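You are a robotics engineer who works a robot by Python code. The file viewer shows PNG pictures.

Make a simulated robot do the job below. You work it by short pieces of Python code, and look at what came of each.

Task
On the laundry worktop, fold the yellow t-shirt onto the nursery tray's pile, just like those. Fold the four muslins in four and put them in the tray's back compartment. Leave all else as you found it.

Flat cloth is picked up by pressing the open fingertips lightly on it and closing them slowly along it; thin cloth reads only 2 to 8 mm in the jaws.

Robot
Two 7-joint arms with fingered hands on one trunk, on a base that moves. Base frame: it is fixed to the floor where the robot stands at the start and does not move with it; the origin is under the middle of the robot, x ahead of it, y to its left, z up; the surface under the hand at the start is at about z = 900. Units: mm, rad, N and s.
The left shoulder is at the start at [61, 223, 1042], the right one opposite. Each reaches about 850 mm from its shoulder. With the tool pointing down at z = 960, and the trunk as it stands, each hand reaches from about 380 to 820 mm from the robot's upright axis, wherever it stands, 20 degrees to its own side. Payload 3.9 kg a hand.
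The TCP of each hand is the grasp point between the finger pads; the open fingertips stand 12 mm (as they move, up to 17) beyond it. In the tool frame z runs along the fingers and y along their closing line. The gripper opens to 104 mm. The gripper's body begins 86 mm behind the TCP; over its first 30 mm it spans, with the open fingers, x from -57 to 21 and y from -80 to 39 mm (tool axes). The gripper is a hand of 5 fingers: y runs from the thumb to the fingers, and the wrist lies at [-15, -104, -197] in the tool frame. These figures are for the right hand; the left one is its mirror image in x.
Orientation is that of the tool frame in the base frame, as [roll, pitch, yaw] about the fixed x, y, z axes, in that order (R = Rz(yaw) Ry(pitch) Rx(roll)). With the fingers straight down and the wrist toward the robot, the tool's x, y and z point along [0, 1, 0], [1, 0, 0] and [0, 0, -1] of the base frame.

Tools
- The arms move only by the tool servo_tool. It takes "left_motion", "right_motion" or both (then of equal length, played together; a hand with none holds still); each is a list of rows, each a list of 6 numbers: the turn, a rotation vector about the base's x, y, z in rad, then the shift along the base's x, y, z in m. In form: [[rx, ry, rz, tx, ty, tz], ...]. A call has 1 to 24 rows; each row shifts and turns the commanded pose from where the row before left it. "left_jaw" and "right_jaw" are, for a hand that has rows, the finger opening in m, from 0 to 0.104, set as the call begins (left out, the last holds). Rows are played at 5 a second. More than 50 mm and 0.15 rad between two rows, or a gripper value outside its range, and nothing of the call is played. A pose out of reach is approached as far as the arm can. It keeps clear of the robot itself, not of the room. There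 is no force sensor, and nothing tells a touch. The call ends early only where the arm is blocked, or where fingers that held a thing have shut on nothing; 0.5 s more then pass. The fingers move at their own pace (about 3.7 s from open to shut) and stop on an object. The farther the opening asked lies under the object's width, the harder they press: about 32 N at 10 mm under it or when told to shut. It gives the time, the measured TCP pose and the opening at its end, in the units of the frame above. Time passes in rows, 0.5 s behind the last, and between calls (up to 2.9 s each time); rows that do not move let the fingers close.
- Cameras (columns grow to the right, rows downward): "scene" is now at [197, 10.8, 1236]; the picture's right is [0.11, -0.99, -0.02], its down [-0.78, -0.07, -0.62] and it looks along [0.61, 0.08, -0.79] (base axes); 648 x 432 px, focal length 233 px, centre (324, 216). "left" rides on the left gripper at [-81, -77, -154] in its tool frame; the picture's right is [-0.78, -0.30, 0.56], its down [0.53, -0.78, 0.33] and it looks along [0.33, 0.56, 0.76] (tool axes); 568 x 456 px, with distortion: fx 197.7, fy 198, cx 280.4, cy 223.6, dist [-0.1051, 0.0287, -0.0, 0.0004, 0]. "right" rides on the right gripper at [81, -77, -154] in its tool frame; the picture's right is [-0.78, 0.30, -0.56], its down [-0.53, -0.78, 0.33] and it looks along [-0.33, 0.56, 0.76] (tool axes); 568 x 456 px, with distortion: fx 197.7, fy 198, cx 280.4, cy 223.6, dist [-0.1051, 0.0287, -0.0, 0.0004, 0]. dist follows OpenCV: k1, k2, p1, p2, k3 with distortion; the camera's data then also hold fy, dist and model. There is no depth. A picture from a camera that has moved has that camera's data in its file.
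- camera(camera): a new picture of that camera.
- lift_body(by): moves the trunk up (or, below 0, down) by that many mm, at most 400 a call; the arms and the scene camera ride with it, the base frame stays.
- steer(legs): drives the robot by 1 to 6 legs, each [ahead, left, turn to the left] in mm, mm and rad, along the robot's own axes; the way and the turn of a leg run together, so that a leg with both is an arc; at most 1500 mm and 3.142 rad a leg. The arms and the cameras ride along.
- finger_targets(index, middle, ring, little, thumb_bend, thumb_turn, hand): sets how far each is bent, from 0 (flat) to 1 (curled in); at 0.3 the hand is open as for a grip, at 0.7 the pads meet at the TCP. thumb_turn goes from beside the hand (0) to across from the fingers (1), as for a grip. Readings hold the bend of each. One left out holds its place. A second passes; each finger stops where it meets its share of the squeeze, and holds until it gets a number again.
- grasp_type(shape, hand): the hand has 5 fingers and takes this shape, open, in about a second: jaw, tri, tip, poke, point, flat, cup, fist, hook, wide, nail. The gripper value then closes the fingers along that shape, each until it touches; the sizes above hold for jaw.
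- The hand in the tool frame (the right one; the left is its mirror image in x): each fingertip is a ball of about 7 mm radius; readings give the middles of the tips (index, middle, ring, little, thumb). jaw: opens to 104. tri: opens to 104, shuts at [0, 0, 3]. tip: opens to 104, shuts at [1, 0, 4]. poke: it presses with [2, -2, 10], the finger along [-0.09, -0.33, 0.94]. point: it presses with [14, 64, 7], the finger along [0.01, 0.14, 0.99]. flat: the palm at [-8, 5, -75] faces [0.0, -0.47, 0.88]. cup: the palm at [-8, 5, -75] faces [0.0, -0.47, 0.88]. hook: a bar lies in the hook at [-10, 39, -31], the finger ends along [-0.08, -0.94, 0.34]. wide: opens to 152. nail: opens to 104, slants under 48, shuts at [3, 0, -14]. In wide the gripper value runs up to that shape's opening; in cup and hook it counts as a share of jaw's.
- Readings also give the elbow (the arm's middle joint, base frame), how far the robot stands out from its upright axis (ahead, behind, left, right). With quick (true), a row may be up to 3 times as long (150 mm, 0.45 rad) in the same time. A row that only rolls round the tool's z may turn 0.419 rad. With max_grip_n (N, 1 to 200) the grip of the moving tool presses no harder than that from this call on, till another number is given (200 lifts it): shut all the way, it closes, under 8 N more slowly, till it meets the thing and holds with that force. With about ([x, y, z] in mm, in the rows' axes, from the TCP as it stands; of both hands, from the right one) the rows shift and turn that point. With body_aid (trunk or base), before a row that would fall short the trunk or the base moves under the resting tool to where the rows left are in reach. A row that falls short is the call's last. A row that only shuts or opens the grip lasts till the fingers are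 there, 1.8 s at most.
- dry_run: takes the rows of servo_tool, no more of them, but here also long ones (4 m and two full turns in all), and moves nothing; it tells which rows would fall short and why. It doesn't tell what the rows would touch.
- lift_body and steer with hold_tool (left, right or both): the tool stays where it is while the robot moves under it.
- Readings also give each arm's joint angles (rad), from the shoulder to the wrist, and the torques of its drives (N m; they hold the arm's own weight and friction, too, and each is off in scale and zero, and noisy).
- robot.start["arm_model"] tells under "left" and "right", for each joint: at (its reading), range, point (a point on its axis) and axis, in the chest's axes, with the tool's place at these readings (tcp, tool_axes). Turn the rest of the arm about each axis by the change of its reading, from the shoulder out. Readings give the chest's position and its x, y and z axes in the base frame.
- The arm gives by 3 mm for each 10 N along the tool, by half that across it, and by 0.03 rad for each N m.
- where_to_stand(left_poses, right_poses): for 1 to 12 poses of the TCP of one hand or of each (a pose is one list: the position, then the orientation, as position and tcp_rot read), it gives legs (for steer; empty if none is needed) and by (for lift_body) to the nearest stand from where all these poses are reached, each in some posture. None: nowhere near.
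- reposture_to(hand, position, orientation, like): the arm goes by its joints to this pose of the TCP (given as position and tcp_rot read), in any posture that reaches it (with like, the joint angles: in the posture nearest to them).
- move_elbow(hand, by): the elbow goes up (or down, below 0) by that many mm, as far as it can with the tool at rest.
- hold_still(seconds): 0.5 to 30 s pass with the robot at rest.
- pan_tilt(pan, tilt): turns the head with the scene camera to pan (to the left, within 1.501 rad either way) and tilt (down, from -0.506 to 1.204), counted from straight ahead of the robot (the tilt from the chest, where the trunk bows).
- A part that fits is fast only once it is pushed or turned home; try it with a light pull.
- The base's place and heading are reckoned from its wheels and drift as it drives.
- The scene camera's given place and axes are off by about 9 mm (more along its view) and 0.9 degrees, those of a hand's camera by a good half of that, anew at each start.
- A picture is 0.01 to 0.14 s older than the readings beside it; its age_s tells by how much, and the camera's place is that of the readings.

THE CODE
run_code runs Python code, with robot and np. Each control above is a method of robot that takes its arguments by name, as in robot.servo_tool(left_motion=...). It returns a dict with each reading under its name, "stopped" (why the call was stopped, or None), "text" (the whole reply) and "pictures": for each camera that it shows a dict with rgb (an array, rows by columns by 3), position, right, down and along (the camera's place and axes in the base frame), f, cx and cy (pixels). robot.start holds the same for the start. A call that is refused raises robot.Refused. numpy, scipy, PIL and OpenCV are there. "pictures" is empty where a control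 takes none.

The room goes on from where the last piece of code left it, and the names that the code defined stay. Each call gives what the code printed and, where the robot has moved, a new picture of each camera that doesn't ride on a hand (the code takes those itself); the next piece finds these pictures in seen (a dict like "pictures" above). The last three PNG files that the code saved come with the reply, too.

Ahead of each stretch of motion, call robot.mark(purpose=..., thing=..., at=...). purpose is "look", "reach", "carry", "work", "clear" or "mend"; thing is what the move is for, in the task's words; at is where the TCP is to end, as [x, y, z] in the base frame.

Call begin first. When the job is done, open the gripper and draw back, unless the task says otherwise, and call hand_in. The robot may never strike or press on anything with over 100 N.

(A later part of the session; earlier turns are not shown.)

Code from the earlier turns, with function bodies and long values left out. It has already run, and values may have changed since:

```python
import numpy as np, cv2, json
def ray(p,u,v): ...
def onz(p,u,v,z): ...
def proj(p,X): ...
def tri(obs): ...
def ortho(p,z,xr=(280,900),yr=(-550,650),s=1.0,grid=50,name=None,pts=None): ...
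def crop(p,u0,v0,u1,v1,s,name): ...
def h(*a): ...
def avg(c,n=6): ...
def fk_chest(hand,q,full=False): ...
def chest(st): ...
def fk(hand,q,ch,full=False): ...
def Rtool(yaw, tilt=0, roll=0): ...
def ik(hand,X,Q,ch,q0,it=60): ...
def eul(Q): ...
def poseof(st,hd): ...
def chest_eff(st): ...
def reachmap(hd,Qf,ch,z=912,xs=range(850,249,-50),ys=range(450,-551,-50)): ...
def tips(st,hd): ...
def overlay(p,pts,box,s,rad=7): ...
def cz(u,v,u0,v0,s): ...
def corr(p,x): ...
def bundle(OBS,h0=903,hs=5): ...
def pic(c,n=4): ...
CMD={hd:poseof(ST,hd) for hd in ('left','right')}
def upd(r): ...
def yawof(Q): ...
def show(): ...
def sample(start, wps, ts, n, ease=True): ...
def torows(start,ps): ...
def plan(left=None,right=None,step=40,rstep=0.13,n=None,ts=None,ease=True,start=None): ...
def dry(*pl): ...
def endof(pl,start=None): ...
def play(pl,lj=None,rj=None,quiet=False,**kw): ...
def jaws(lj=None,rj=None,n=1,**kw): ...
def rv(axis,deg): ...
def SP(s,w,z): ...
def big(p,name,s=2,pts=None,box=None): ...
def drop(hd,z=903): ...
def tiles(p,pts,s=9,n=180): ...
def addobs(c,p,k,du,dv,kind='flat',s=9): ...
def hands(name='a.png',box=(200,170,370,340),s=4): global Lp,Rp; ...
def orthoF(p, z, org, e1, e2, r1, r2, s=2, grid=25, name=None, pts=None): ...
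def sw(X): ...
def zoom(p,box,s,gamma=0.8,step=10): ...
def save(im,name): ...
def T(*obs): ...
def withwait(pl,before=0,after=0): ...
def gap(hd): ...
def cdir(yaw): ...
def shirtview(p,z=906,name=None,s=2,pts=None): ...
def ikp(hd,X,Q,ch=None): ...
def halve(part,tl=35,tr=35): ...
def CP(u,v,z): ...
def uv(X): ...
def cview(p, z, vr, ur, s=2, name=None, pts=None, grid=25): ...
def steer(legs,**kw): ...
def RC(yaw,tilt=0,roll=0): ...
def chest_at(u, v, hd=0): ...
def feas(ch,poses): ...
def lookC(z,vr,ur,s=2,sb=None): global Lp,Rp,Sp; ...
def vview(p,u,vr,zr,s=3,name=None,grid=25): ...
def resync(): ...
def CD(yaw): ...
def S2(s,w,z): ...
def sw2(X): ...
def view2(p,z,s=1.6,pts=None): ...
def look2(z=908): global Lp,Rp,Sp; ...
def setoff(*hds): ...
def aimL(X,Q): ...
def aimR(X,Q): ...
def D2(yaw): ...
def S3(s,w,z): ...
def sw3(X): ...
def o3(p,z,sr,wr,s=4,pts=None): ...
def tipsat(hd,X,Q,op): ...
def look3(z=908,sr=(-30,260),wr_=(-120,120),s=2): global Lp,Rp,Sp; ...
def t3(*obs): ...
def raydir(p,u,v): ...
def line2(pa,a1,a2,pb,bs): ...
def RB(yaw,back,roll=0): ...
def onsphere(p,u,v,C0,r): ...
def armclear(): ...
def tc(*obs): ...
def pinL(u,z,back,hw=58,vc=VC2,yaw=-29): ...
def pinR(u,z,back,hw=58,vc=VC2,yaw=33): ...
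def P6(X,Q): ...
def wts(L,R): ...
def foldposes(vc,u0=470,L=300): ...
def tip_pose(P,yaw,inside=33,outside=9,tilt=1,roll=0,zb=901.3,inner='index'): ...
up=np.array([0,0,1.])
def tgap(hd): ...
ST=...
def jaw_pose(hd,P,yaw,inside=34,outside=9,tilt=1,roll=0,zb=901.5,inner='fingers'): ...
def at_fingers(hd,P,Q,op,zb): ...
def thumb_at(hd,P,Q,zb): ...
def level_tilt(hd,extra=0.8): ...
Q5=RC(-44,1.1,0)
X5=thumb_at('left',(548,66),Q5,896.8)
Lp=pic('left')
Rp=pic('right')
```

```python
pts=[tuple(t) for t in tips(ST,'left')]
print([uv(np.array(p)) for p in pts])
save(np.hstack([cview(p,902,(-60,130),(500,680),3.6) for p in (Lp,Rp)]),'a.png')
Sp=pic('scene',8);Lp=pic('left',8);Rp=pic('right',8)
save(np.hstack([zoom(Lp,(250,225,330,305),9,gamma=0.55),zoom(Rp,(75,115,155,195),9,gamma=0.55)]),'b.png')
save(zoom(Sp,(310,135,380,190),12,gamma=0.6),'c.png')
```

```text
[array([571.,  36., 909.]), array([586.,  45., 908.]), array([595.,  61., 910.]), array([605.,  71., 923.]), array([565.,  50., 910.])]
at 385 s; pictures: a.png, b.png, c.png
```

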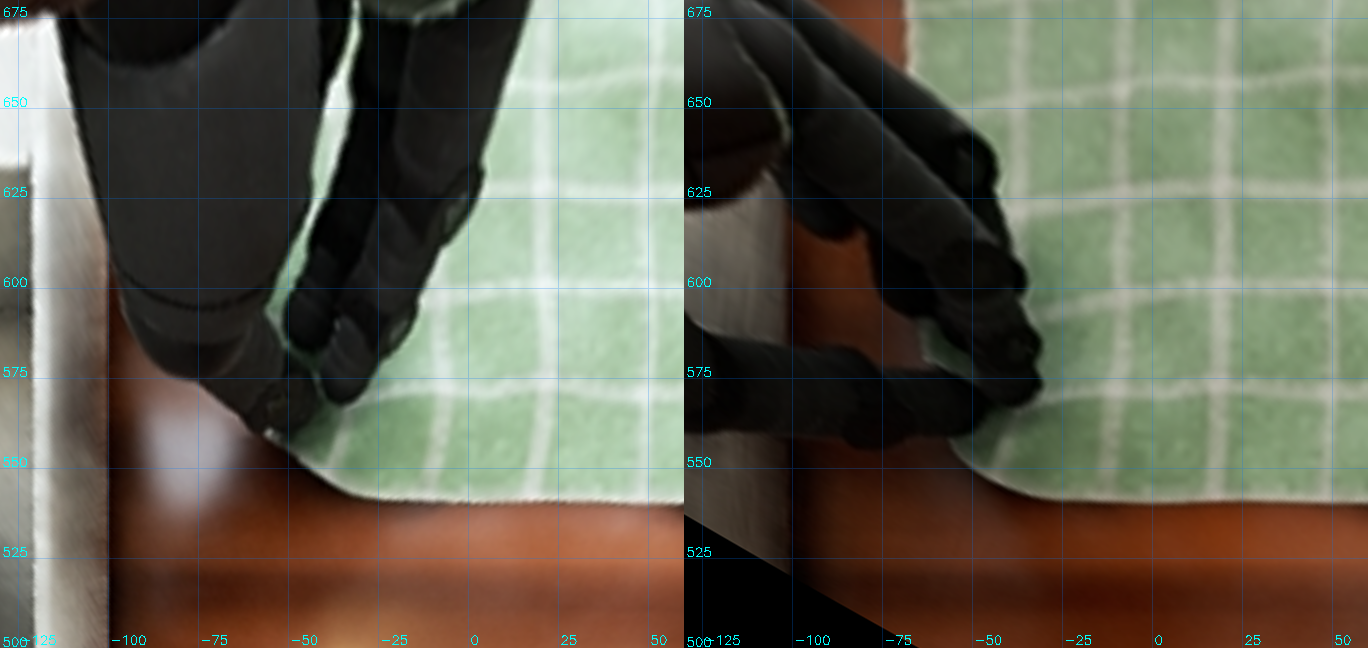

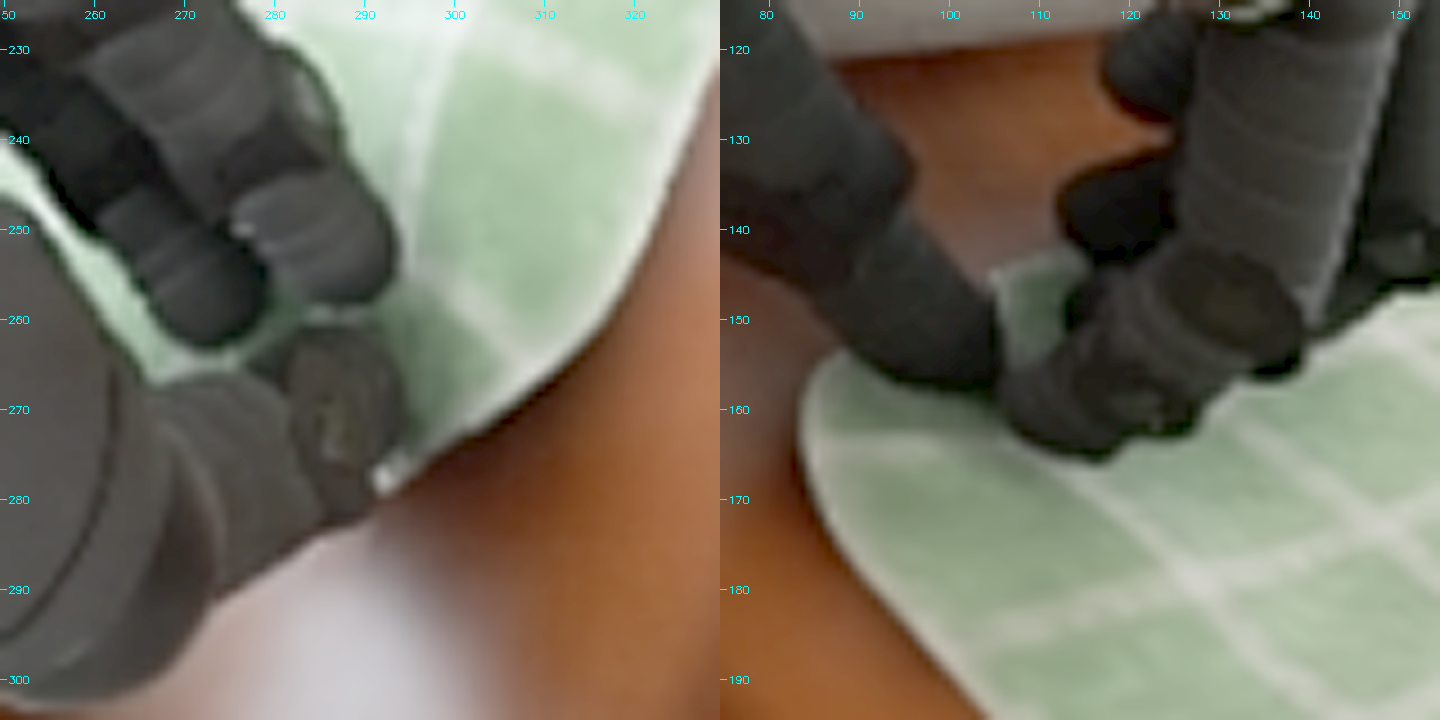

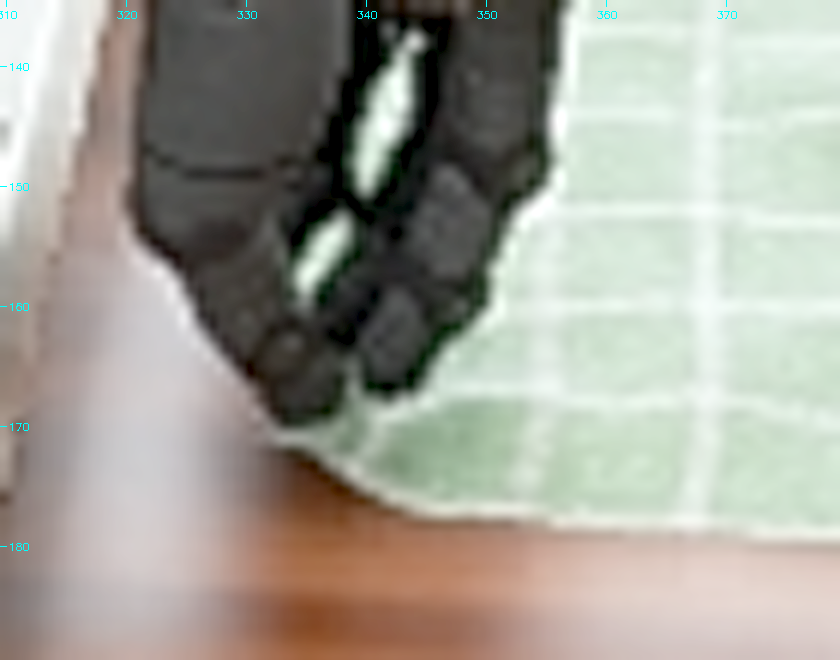

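```python
def thumb_y(P,Q,y,zb): return CP(P[0],P[1],zb+7)-Q@np.array([0,y,2.3])
TP=uv(tips(ST,'left')[4])[:2]; print(TP)
Qa=RC(-44,10,0)
play(plan(left=[aimL(thumb_y(TP,Qa,-8.4,899.6),Qa)],n=2),quiet=True)
play(plan(left=[aimL(thumb_y(TP,Qa,-21,899.6),Qa)],n=4,ease=False),lj=26,quiet=True)
Xb=thumb_y(TP,Q5,-21,898.3)
play(plan(left=[aimL(Xb,Q5)],n=3))
Lp=pic('left'); a=zoom(Lp,(235,205,345,315),6,gamma=0.6)
play(withwait(plan(left=[aimL(Xb+CD(-44)*16,Q5)],n=4,ease=False),after=3),lj=0,max_grip_n=14); print(gap('left'),ST['left_fingertips'])
Lp=pic('left');Rp=pic('right')
save(np.hstack([a,zoom(Lp,(235,205,345,315),6,gamma=0.6)]),'b.png')
save(zoom(Rp,(75,105,185,215),7,gamma=0.6),'a.png')
```

```text
[565.  50.]
left pos [546.8 198.4 912.7] err [-0.2  0.1  4.8] rot err [ 0.2 -0.2  0.1] yaw -27 w 26.8 tipz [902.  902.  905.8 918.8 902.8] q [ 2.11  0.51 -1.84  1.61  1.63 -0.83  0.37]
right pos [604.1  -6.6 991.5] err [  0.2 -11.4  -9.1] rot err [-0.2 -0.  -0.3] yaw 34 w 0.0 tipz [980.8 980.  984.9 996.8 980.5] q [ 1.9   0.91 -1.32  1.88  1.23 -1.24  0.7 ]
clock 388.7 stopped None
left pos [561.  192.3 913.4] err [-0.2  1.4  5.5] rot err [ 0.3 -0.3  0. ] yaw -27 w 0.0 tipz [902.7 901.9 906.6 918.5 902.3] q [ 2.09  0.46 -1.83  1.54  1.65 -0.83  0.34]
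right pos [604.   -6.2 991.7] err [  0.1 -11.   -8.9] rot err [-0.2 -0.  -0.3] yaw 34 w 0.0 tipz [980.7 980.2 985.1 997.  980.7] q [ 1.9   0.91 -1.32  1.88  1.23 -1.24  0.7 ]
clock 390.7 stopped None
[9.2 9.4] [[-6.2, 0.2, 3.7], [11.5, 0.4, 4.6], [28.5, -1.1, 0.0], [42.2, 1.6, -11.8], [0.0, -9.0, 3.9]]
at 392 s; pictures: scene, b.png, a.png
```

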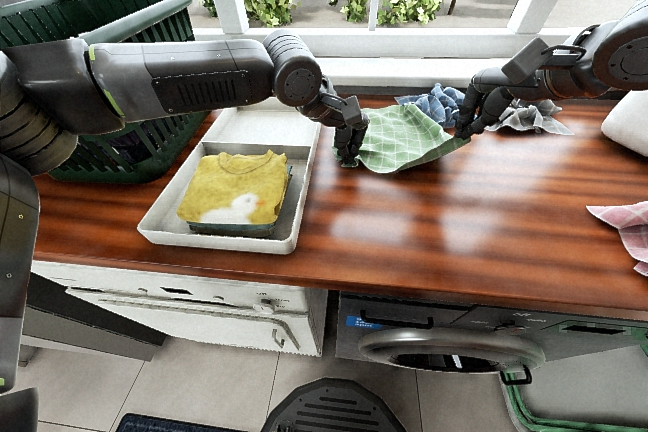

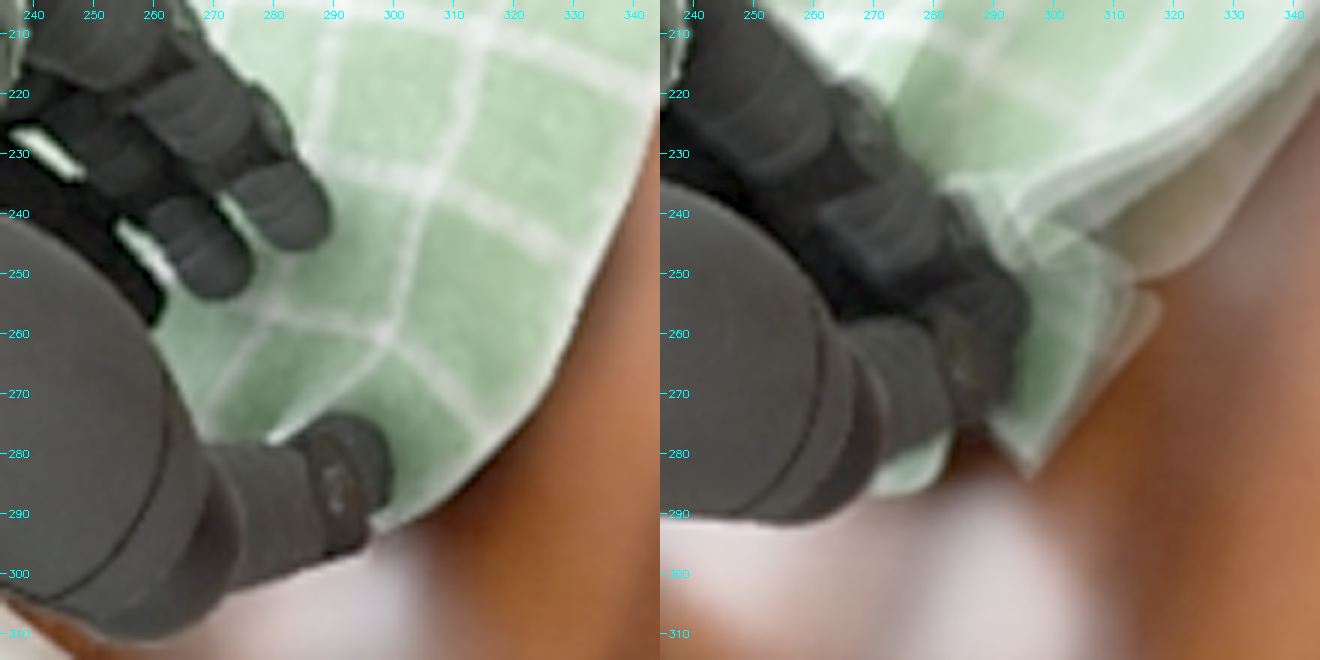

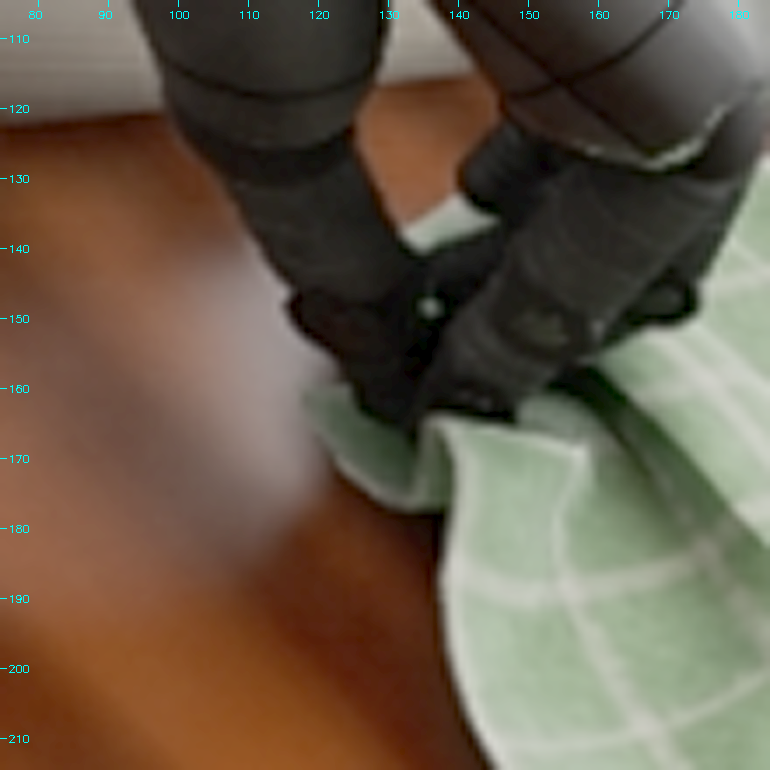

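```python
robot.mark(purpose="work", thing="green muslin", at=list(CP(420,25,1200)))
play(plan(left=[aimL(CP(575,30,957),RC(-38,4,0))],step=15)); print(gap('left'),ST['left_fingertips'])
Lp=pic('left',2);Rp=pic('right',2)
save(np.hstack([zoom(Lp,(220,170,370,320),4.5),zoom(Rp,(60,70,210,220),4.5)]),'b.png')
```

```text
left pos [543.1 192.7 955.8] err [-0.6  1.1 -1.1] rot err [-0.  -0.1 -0.1] yaw -22 w 0.0 tipz [944.9 945.4 948.7 960.7 946.6] q [ 2.21  0.52 -1.84  1.67  1.58 -0.85  0.56]
right pos [604.3  -6.4 991.7] err [  0.4 -11.2  -8.9] rot err [-0.2 -0.  -0.3] yaw 34 w 0.0 tipz [980.7 980.2 985.1 997.  980.7] q [ 1.9   0.92 -1.32  1.88  1.23 -1.24  0.71]
clock 393.1 stopped None
[7.3 1.9] [[-6.4, 3.1, 4.1], [10.9, -2.3, 3.2], [28.5, -1.1, 0.0], [42.2, 1.6, -11.8], [1.3, -4.2, 1.9]]
at 393 s; pictures: scene, b.png
```

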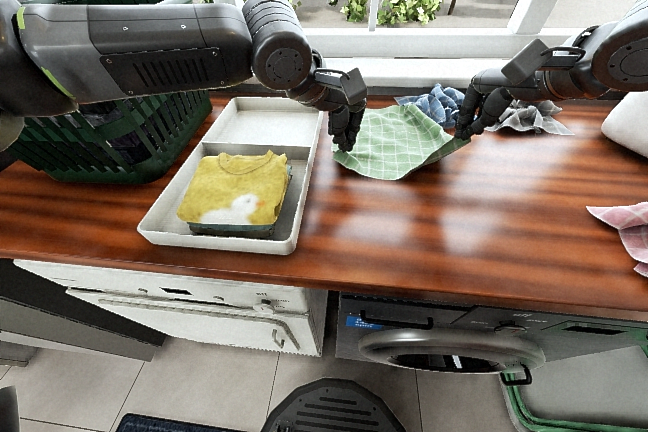

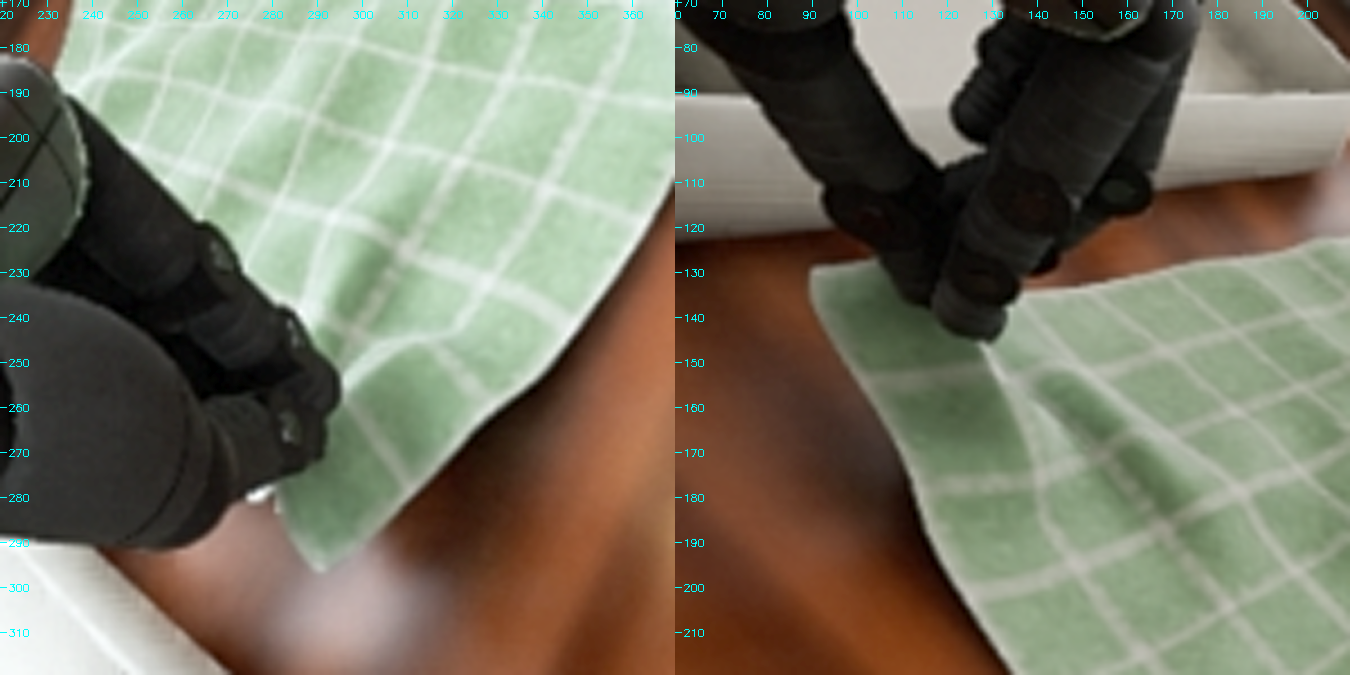

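```python
setoff('left','right')
pl=plan(left=[aimL(CP(525,16,1070),RC(-30,4,0)),aimL(CP(450,12,1170),RC(-24,0,0)),aimL(CP(405,12,1192),RC(-22,-4,0))],
        right=[aimR(CP(525,-218,1088),RC(22,8,0)),aimR(CP(450,-225,1186),RC(22,2,0)),aimR(CP(405,-226,1208),RC(20,-4,0))],step=30)
if dry(pl):
    play(withwait(pl,after=2)); print(gap('left'),gap('right'))
    Sp=pic('scene',2);Lp=pic('left',2);Rp=pic('right',2)
    save(np.hstack([Lp['rgb'],Rp['rgb']]).astype(np.uint8),'a.png')
```

```text
OFF {'left': array([ 0.6, -1.1,  1.1]), 'right': array([-0.4, 11.2,  8.9])}
DRY 13 rows: every row is in reach
left pos [ 385.1  126.3 1192.4] err [-0.4  0.9 -0.7] rot err [-0.1 -0.2  0. ] yaw -5 w 0.0 tipz [1181.6 1182.8 1184.5 1196.7 1183.2] q [ 2.74  0.39 -1.6   1.58  2.04 -1.49  0.88]
right pos [ 453.1 -102.6 1207.9] err [  1.  -12.2  -9. ] rot err [-0.5 -0.  -0.3] yaw 36 w 0.0 tipz [1196.4 1195.5 1201.4 1213.  1197.5] q [ 2.52  0.88 -1.27  1.66  1.88 -1.88  0.59]
clock 397.5 stopped None
[8.2 9.6] [4.3 6.3]
at 398 s; pictures: scene, a.png
```

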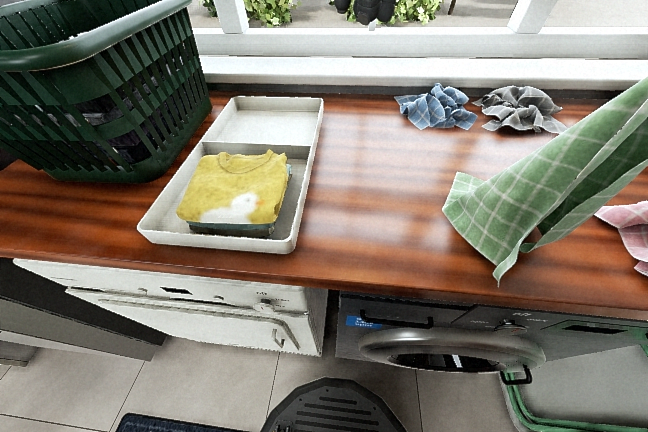

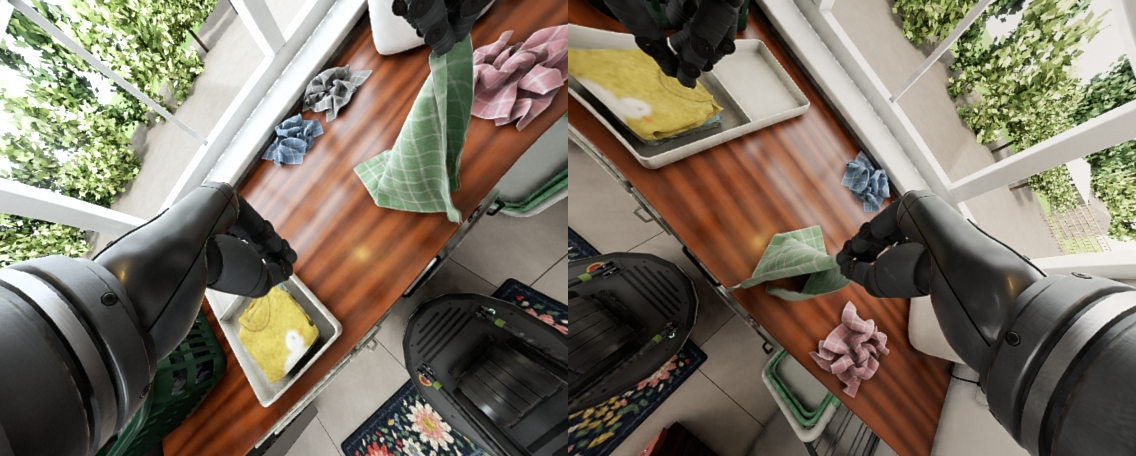

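```python
Sp=pic('scene',4);Lp=pic('left',4);Rp=pic('right',4)
save(zoom(Sp,(430,130,630,300),5),'a.png')
save(np.hstack([zoom(Lp,(345,90,485,240),5),zoom(Rp,(145,190,285,340),5)]),'b.png')
```

```text
at 398 s; pictures: a.png, b.png
```

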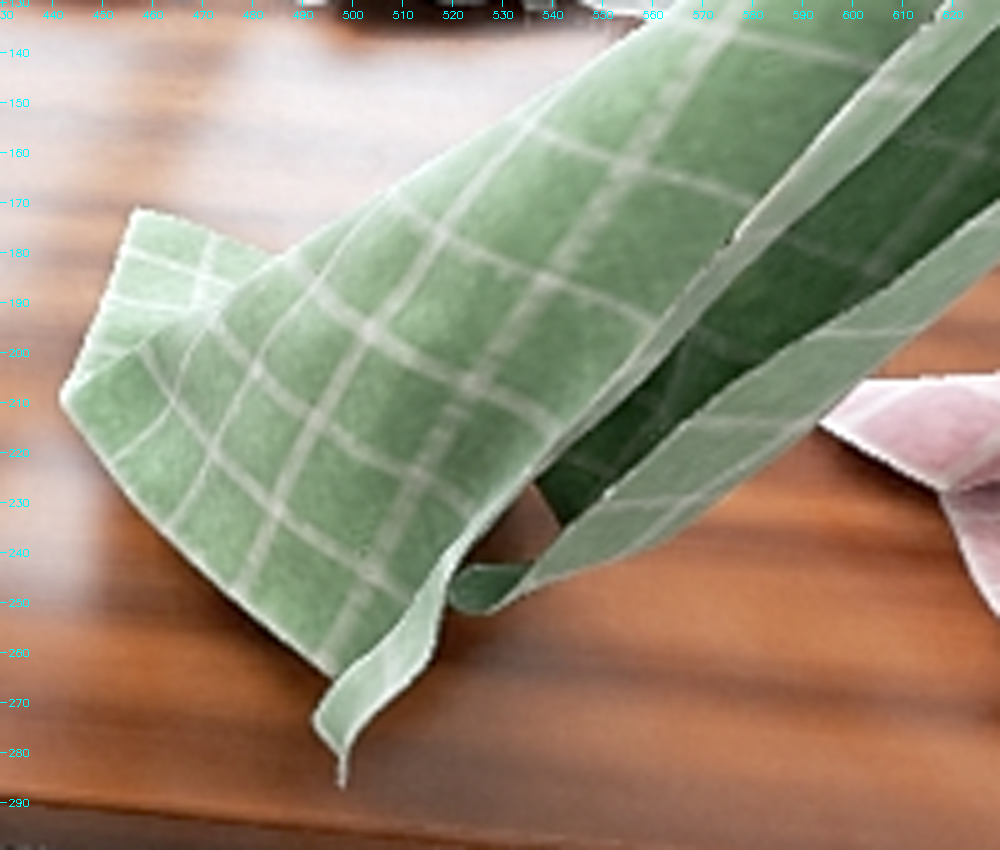

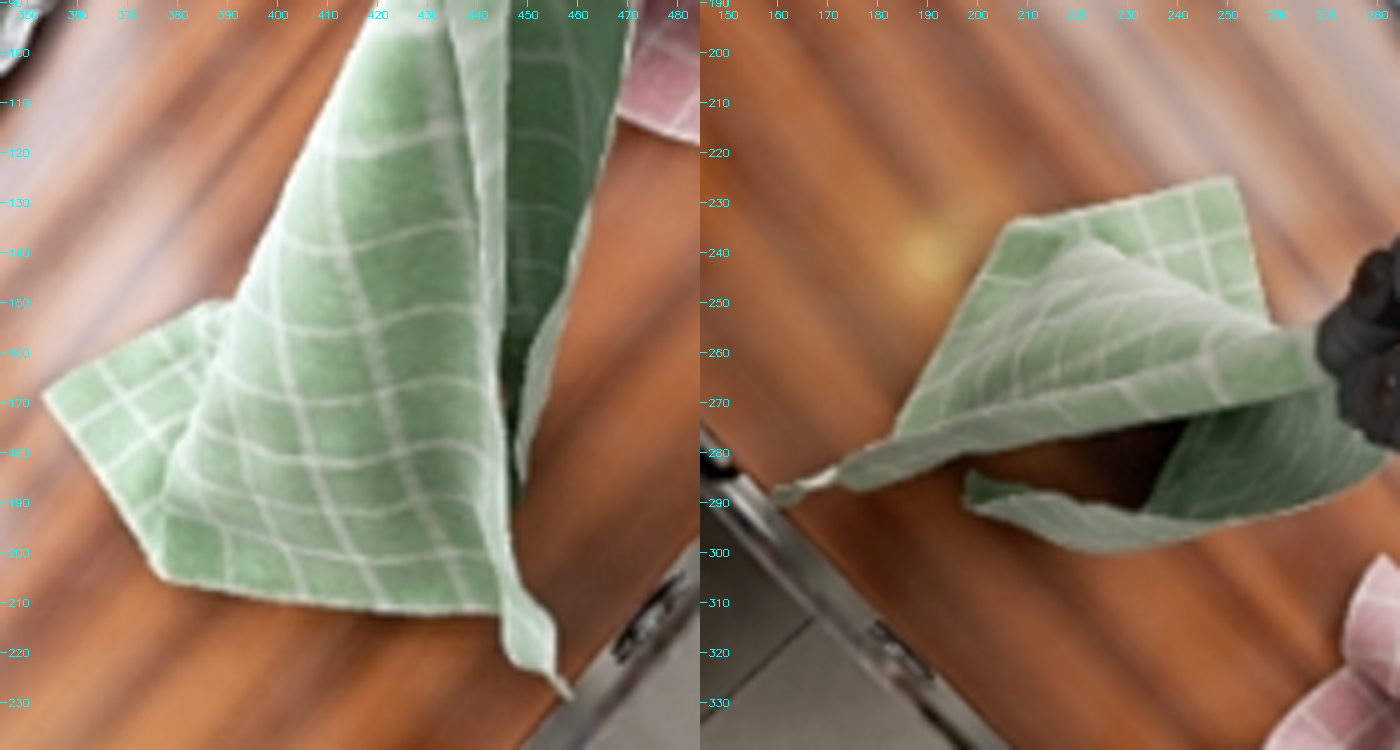

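```python
print('tip',tc((Sp,498,287),(Lp,459,230),(Rp,158.5,289)))
print('crease',tc((Sp,492,273),(Lp,446,221),(Rp,171,283)))
print('bulge',tc((Sp,515,260),(Lp,456,215),(Rp,177,288)))
print('left edge 1st line',tc((Sp,497,264),(Lp,437,212)))
print('left edge 2',tc((Sp,477,247),(Lp,422,212)))
print('left edge bend',tc((Sp,441,209),(Lp,377,205),(Rp,207,234)))
print('far corner',tc((Sp,457,171),(Lp,353,169),(Rp,251,225)))
print('other corner',tc((Sp,519,247),(Lp,449,191),(Rp,197,289)))
print('edge up',tc((Sp,540,219),(Lp,443,180)),tc((Sp,560,197),(Lp,443,167)))
save(np.hstack([zoom(Sp,(480,235,540,295),10,gamma=0.7),zoom(Lp,(420,180,480,240),10,gamma=0.7)]),'a.png')
save(zoom(Rp,(150,260,210,305),10,gamma=0.7),'b.png')
```

```text
tip ([318.0, -175.0, 936.0], array([1.6, 2. , 3.4]))
crease ([343.0, -182.0, 925.0], array([0.9, 1.5, 2.3]))
bulge ([340.0, -190.0, 962.0], array([2.6, 7.8, 5.9]))
left edge 1st line ([361.0, -193.0, 920.0], array([3.5, 3.5]))
left edge 2 ([383.0, -175.0, 923.0], array([0.4, 0.4]))
left edge bend ([470.0, -148.0, 903.0], array([1. , 1.8, 1.2]))
far corner ([578.0, -199.0, 902.0], array([0.8, 2.4, 1.7]))
other corner ([370.0, -220.0, 947.0], array([6. , 5.1, 1.3]))
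edge up ([376.0, -209.0, 1003.0], array([1.7, 1.7])) ([382.0, -210.0, 1036.0], array([1.9, 1.9]))
at 398 s; pictures: a.png, b.png
```

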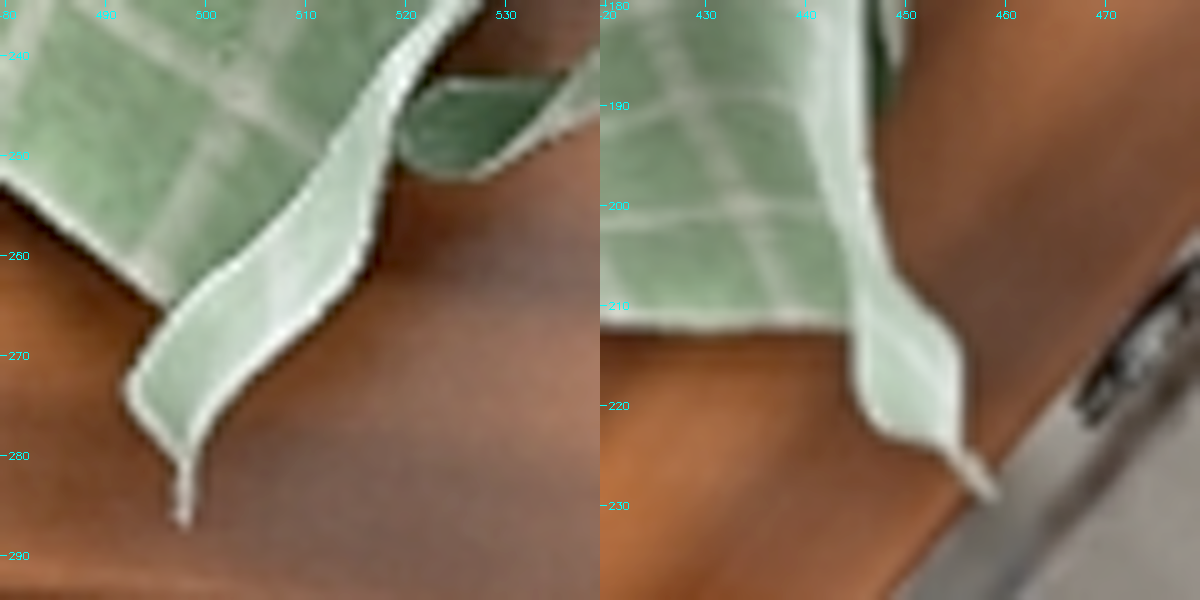

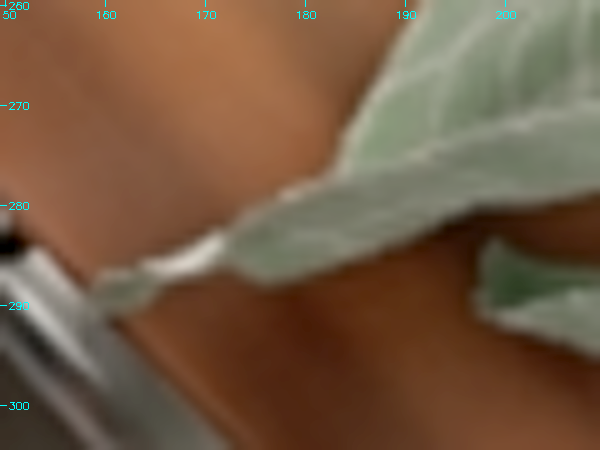

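```python
robot.mark(purpose="mend", thing="green muslin", at=list(CP(333,-181,943)))
setoff('left','right')
QL=RC(-108,0,20); XL=CP(333,-181,943); zl=QL@np.array([0,0,1.])
print({k:[float(x) for x in uv(v)] for k,v in tipsat('left',XL,QL,32).items()})
pa=plan(left=[aimL(CP(360,-50,1090),RC(-70,0,8)),aimL(CP(312,-150,1020),RC(-102,0,16)),aimL(XL-zl*42-CD(-18)*6,QL)],step=35,rstep=0.14)
ea=endof(pa)
pb=plan(left=[aimL(XL,QL)],step=12,start=ea)
print(dry(pa,pb))
```

```text
OFF {'left': array([ 0.4, -0.9,  0.7]), 'right': array([-1. , 12.2,  9. ])}
{'index': [322.0, -202.0, 937.0], 'middle': [337.0, -206.0, 943.0], 'ring': [350.0, -212.0, 952.0], 'little': [359.0, -215.0, 971.0], 'thumb': [341.0, -158.0, 940.0], 'cam': [234.0, -68.0, 1060.0]}
DRY 19 rows: every row is in reach
True
at 398 s; pictures: scene
```

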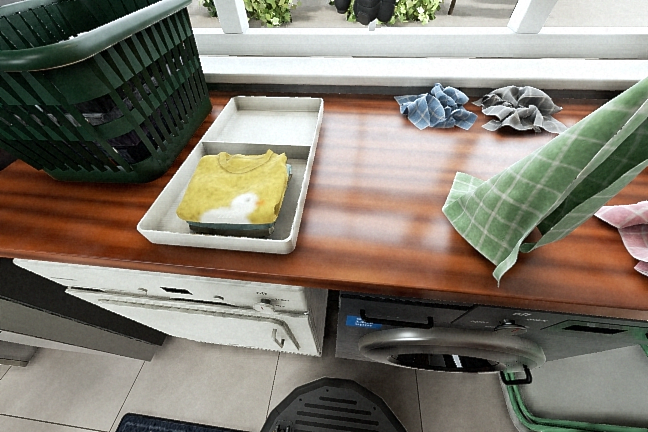

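```python
play(pa,lj=32)
Sp2=pic('scene',3);Lp2=pic('left',3);Rp2=pic('right',3)
def markpts(p,box,s,pts,gamma=0.8):
    im=zoom(p,box,s,gamma=gamma).copy()
    import cv2
    for X,c in pts:
        a=proj(p,np.array(X,float)); x=int((a[0]-box[0]+0.5)*s); y=int((a[1]-box[1]+0.5)*s)
        cv2.circle(im,(x,y),5,c,1)
    return im
pts=[(CP(318,-175,936),(255,0,0)),(CP(343,-182,925),(255,0,255)),(CP(340,-190,962),(0,0,255)),(XL,(255,255,0))]
save(np.hstack([markpts(Lp2,(220,170,370,320),4.5,pts),markpts(Sp2,(430,170,580,320),4.5,pts)]),'a.png')
```

```text
left pos [349.8 -78.1 981.8] err [-0.9  1.2 -1.4] rot err [0.  0.2 0.2] yaw -91 w 32.0 tipz [ 969.9  974.2  984.3 1000.9  971.3] q [ 2.21  0.09 -1.5   1.94  1.68 -0.86 -0.02]
right pos [ 453.3 -102.7 1207.8] err [  1.2 -12.3  -9.1] rot err [-0.5 -0.  -0.3] yaw 36 w 0.0 tipz [1196.3 1195.4 1201.3 1212.9 1197.4] q [ 2.53  0.88 -1.27  1.66  1.88 -1.88  0.6 ]
clock 401.8 stopped None
at 402 s; pictures: scene, a.png
```

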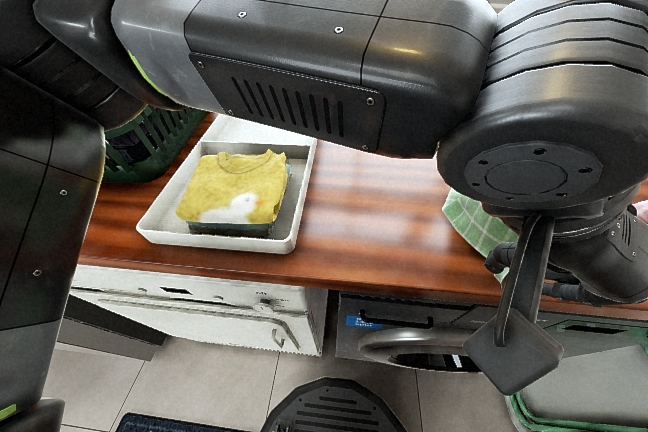

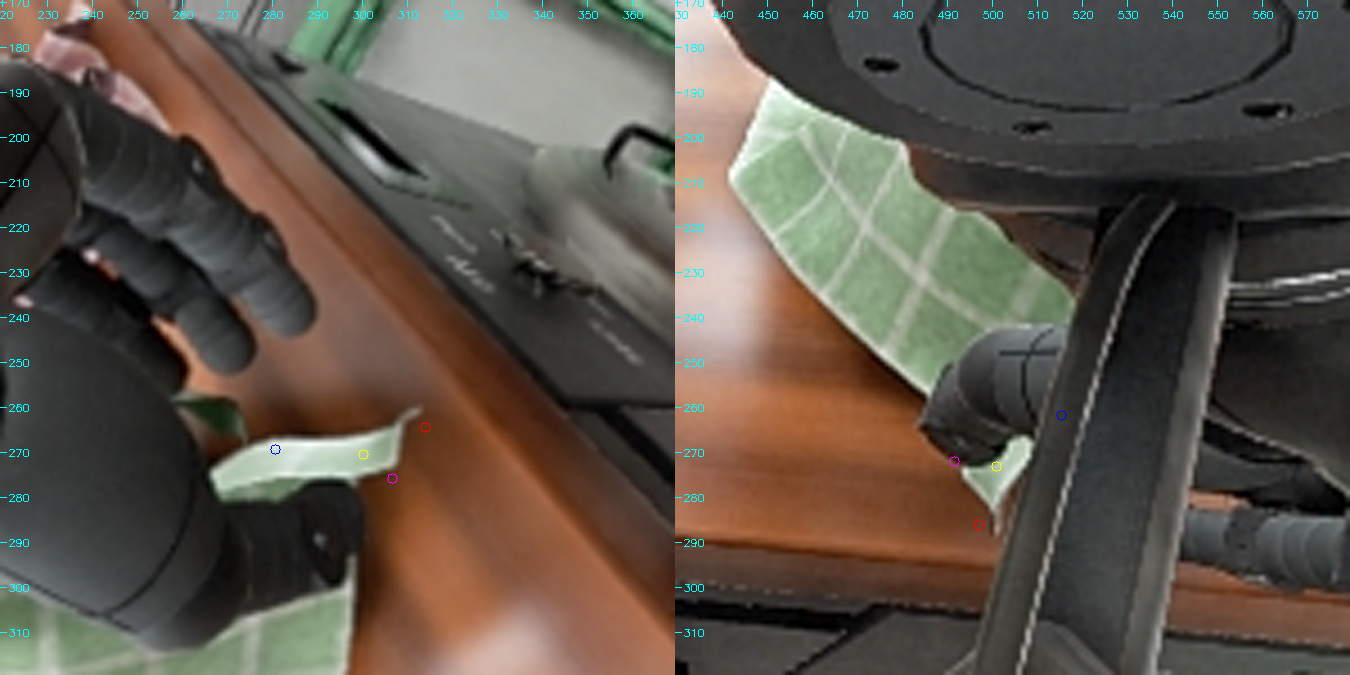

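```python
XL=CP(334,-184,942)
play(plan(left=[aimL(XL,QL)],step=12))
Lp=pic('left',2); a=zoom(Lp,(220,170,370,320),4.5)
jaws(lj=0,n=6,max_grip_n=14); print(gap('left'),ST['left_fingertips'])
Lp=pic('left',2)
save(np.hstack([a,zoom(Lp,(220,170,370,320),4.5)]),'a.png')
```

```text
left pos [371.8 -80.7 942.1] err [-1.1  1.7 -0.6] rot err [0.  0.3 0.2] yaw -91 w 32.0 tipz [930.2 934.5 944.6 961.1 931.6] q [ 2.13  0.07 -1.57  1.91  1.59 -0.82 -0.03]
right pos [ 453.2 -102.8 1207.9] err [  1.1 -12.4  -9. ] rot err [-0.5 -0.  -0.3] yaw 36 w 0.0 tipz [1196.4 1195.5 1201.4 1213.  1197.5] q [ 2.53  0.88 -1.27  1.66  1.88 -1.88  0.6 ]
clock 403.3 stopped None
left pos [372.  -80.6 941.6] err [-0.9  1.8 -1.1] rot err [-0.   0.2  0.2] yaw -91 w 0.0 tipz [929.7 934.8 943.7 961.4 931.4] q [ 2.13  0.07 -1.57  1.91  1.59 -0.81 -0.03]
right pos [ 453.2 -102.6 1207.8] err [  1.1 -12.2  -9.1] rot err [-0.5 -0.  -0.3] yaw 36 w 0.0 tipz [1196.3 1195.4 1201.3 1212.9 1197.4] q [ 2.53  0.88 -1.27  1.66  1.88 -1.88  0.6 ]
clock 405.4 stopped None
[10.2 11.2] [[-2.1, 2.5, 4.5], [10.7, 3.5, 3.6], [28.0, -1.1, 0.4], [43.7, 1.2, -12.7], [1.8, -7.7, 4.0]]
at 406 s; pictures: scene, a.png
```

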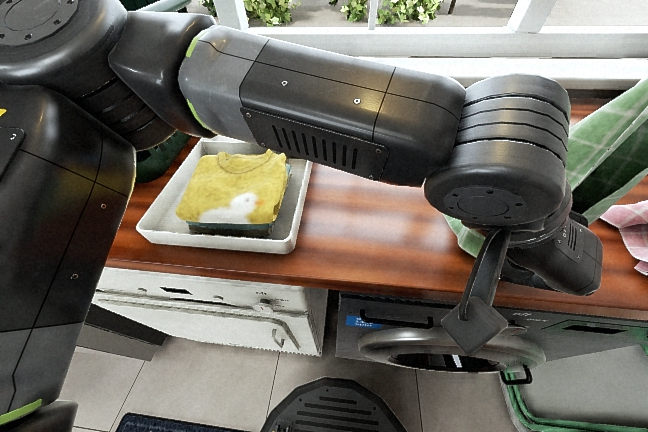

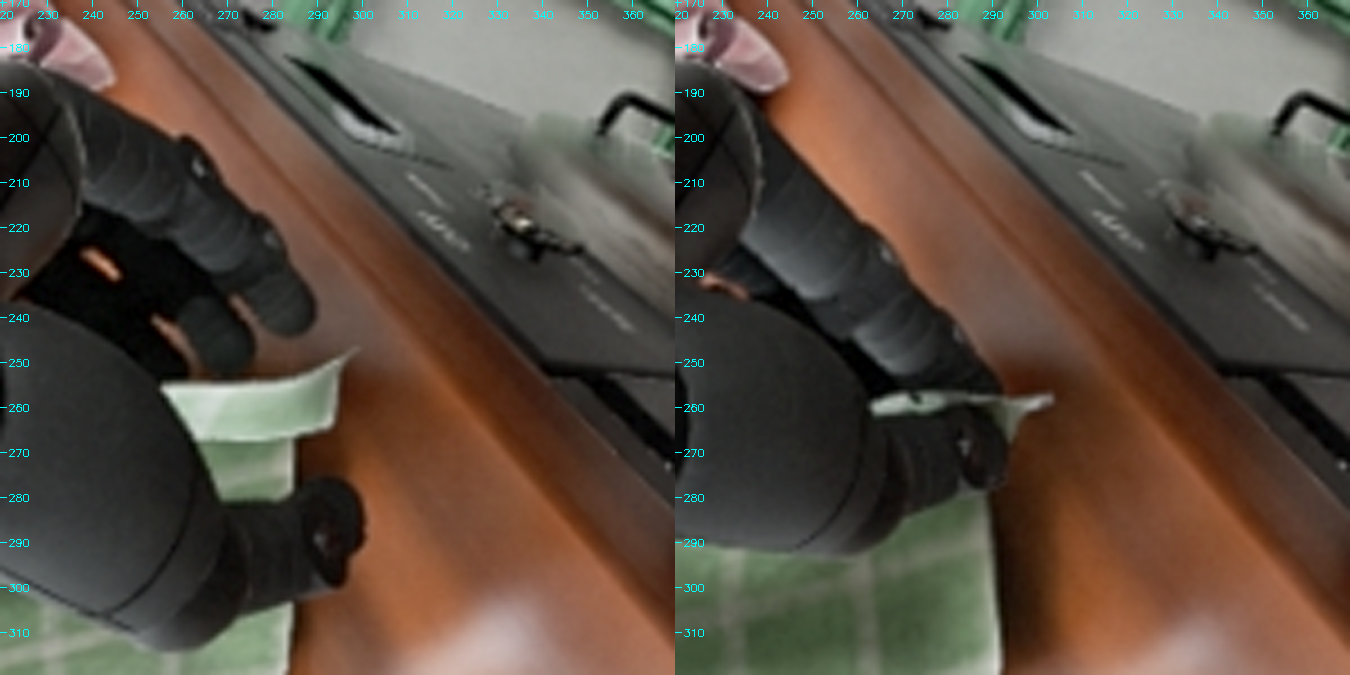

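```python
robot.mark(purpose="work", thing="green muslin", at=list(CP(640,-235,925)))
UN,UF=388,644
def QLs(t=0,r=12): return RC(-90,t,r)
def QRs(yaw=65,t=8,r=-14): return RC(yaw,t,r)
ch=chest_at(-18,0,0)
print(feas(ch,[('left',CP(UN,-260,1205),QLs()),('right',CP(UF,-260,1205),QRs()),('left',CP(UN,-90,1055),QLs(10)),('right',CP(UF,-90,1055),QRs(t=0)),('left',CP(UN,-225,920),QLs(-20)),('right',CP(UF,-225,920),QRs(70,25,-8))]))
pl=plan(left=[aimL(CP(345,-205,1030),RC(-100,0,18)),aimL(CP(372,-240,1130),RC(-94,0,14)),aimL(CP(UN,-260,1207),QLs())],
        right=[aimR(CP(520,-240,1200),RC(42,2,-6)),aimR(CP(610,-255,1203),RC(58,6,-12)),aimR(CP(UF,-260,1209),QRs())],step=28)
print([round(float(np.linalg.norm(a[0]-b[0]))) for a,b in zip(pl[0]['left'],pl[0]['right'])])
print(dry(pl))
```

```text
0.8 0.5 1.9 1.2 1.4 1.2
[283, 277, 267, 259, 254, 252, 251, 252, 253, 254, 256, 258, 259, 259]
DRY 14 rows: left hand would fall short: row 12, 13 (row 12: the arm would meet the robot's body; short by 3.0 mm and 0.0 rad; the last pose is in reach with the trunk moved by 150.0 mm; with body_aid the robot looks for a place from which the rows are in reach)
False
at 406 s; pictures: scene
```

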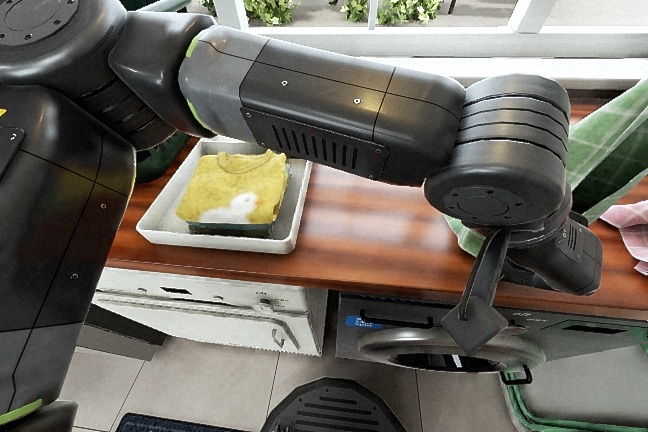

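```python
VH=-178
print(feas(ch,[('left',CP(UN,VH,1205),QLs(0,6)),('right',CP(UF,VH,1205),QRs()),('left',CP(UN,-5,1055),QLs(10)),('right',CP(UF,-5,1055),QRs(t=0)),('left',CP(UN,-140,920),QLs(-20)),('right',CP(UF,-140,920),QRs(70,25,-8))]))
pl=plan(left=[aimL(CP(348,-185,1030),RC(-100,0,16)),aimL(CP(374,-182,1130),RC(-92,2,10)),aimL(CP(UN,VH,1207),RC(-85,5,6))],
        right=[aimR(CP(520,-212,1200),RC(42,2,-6)),aimR(CP(610,-190,1203),RC(58,6,-12)),aimR(CP(UF,VH,1209),QRs(62,10,-14))],step=28)
print([round(float(np.linalg.norm(a[0]-b[0]))) for a,b in zip(pl[0]['left'],pl[0]['right'])])
if dry(pl):
    play(withwait(pl,after=2)); print(gap('left'),gap('right'))
    Sp=pic('scene',2);Lp=pic('left',2);Rp=pic('right',2)
    save(np.hstack([Lp['rgb'],Rp['rgb']]).astype(np.uint8),'a.png')
```

```text
1.1 0.7 2.0 1.1 1.7 1.3
[283, 275, 265, 256, 251, 249, 249, 250, 252, 254, 257, 258, 259]
DRY 13 rows: every row is in reach
left pos [ 422.3  -60.5 1206.8] err [-0.7  0.8 -0.9] rot err [-0.1  0.1  0.1] yaw -69 w 0.0 tipz [1195.3 1197.4 1202.2 1217.  1195.2] q [ 2.46 -0.01 -1.3   1.17  2.13 -1.28 -0.11]
right pos [ 667.5   12.5 1209.2] err [  0.5 -11.9  -8.8] rot err [-0.2 -0.4 -0.3] yaw 81 w 0.0 tipz [1196.3 1200.6 1209.6 1224.6 1198.2] q [ 2.25  0.47 -1.18  0.79  1.81 -1.51 -0.69]
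clock 412.4 stopped None
[10.9 10.4] [5.2 6.3]
at 414 s; pictures: scene, a.png
```

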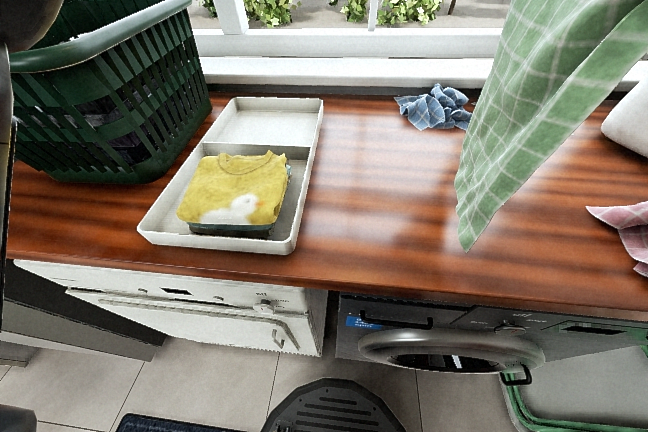

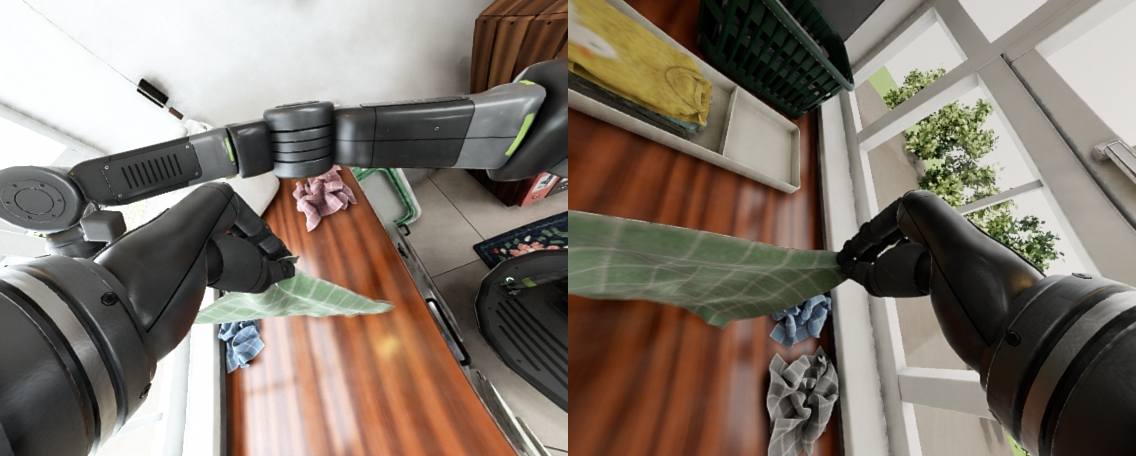

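```python
print('bottom near',tc((Sp,466,251),(Lp,392,309)))
setoff('left','right')
pl=plan(left=[aimL(CP(UN,-140,1180),RC(-86,5,7)),aimL(CP(UN,-8,1052),RC(-90,8,10))],
        right=[aimR(CP(UF,-140,1182),QRs(64,8,-14)),aimR(CP(UF,-8,1054),QRs(68,2,-14))],step=18)
if dry(pl):
    play(pl); print(gap('left'),gap('right'))
    Sp=pic('scene',2);Lp=pic('left',2);Rp=pic('right',2)
    save(np.hstack([Lp['rgb'],Rp['rgb']]).astype(np.uint8),'a.png')
    save(np.hstack([cview(p,902,(-230,60),(330,720),1.8) for p in (Sp,Lp,Rp)]),'b.png')
```

```text
bottom near ([366.0, -141.0, 947.0], array([5.1, 5.1]))
OFF {'left': array([ 0.7, -0.8,  0.9]), 'right': array([-0.5, 11.9,  8.8])}
DRY 16 rows: every row is in reach
left pos [ 374.7  102.5 1052.7] err [-0.2  0.8 -0.2] rot err [-0.2 -0.1  0.2] yaw -75 w 0.0 tipz [1041.3 1044.2 1050.1 1065.9 1040.7] q [ 2.13  0.64 -1.33  2.    1.99 -1.04 -0.18]
right pos [ 619.1  175.9 1054.3] err [ -0.2 -11.2  -8.5] rot err [ 0.2 -0.1 -0.3] yaw 85 w 0.0 tipz [1041.  1045.1 1054.5 1069.4 1043.7] q [ 2.02  0.31 -1.31  1.12  1.66 -1.26 -0.4 ]
clock 418.3 stopped None
[10.9 10.4] [5.2 6.3]
at 419 s; pictures: scene, a.png, b.png
```

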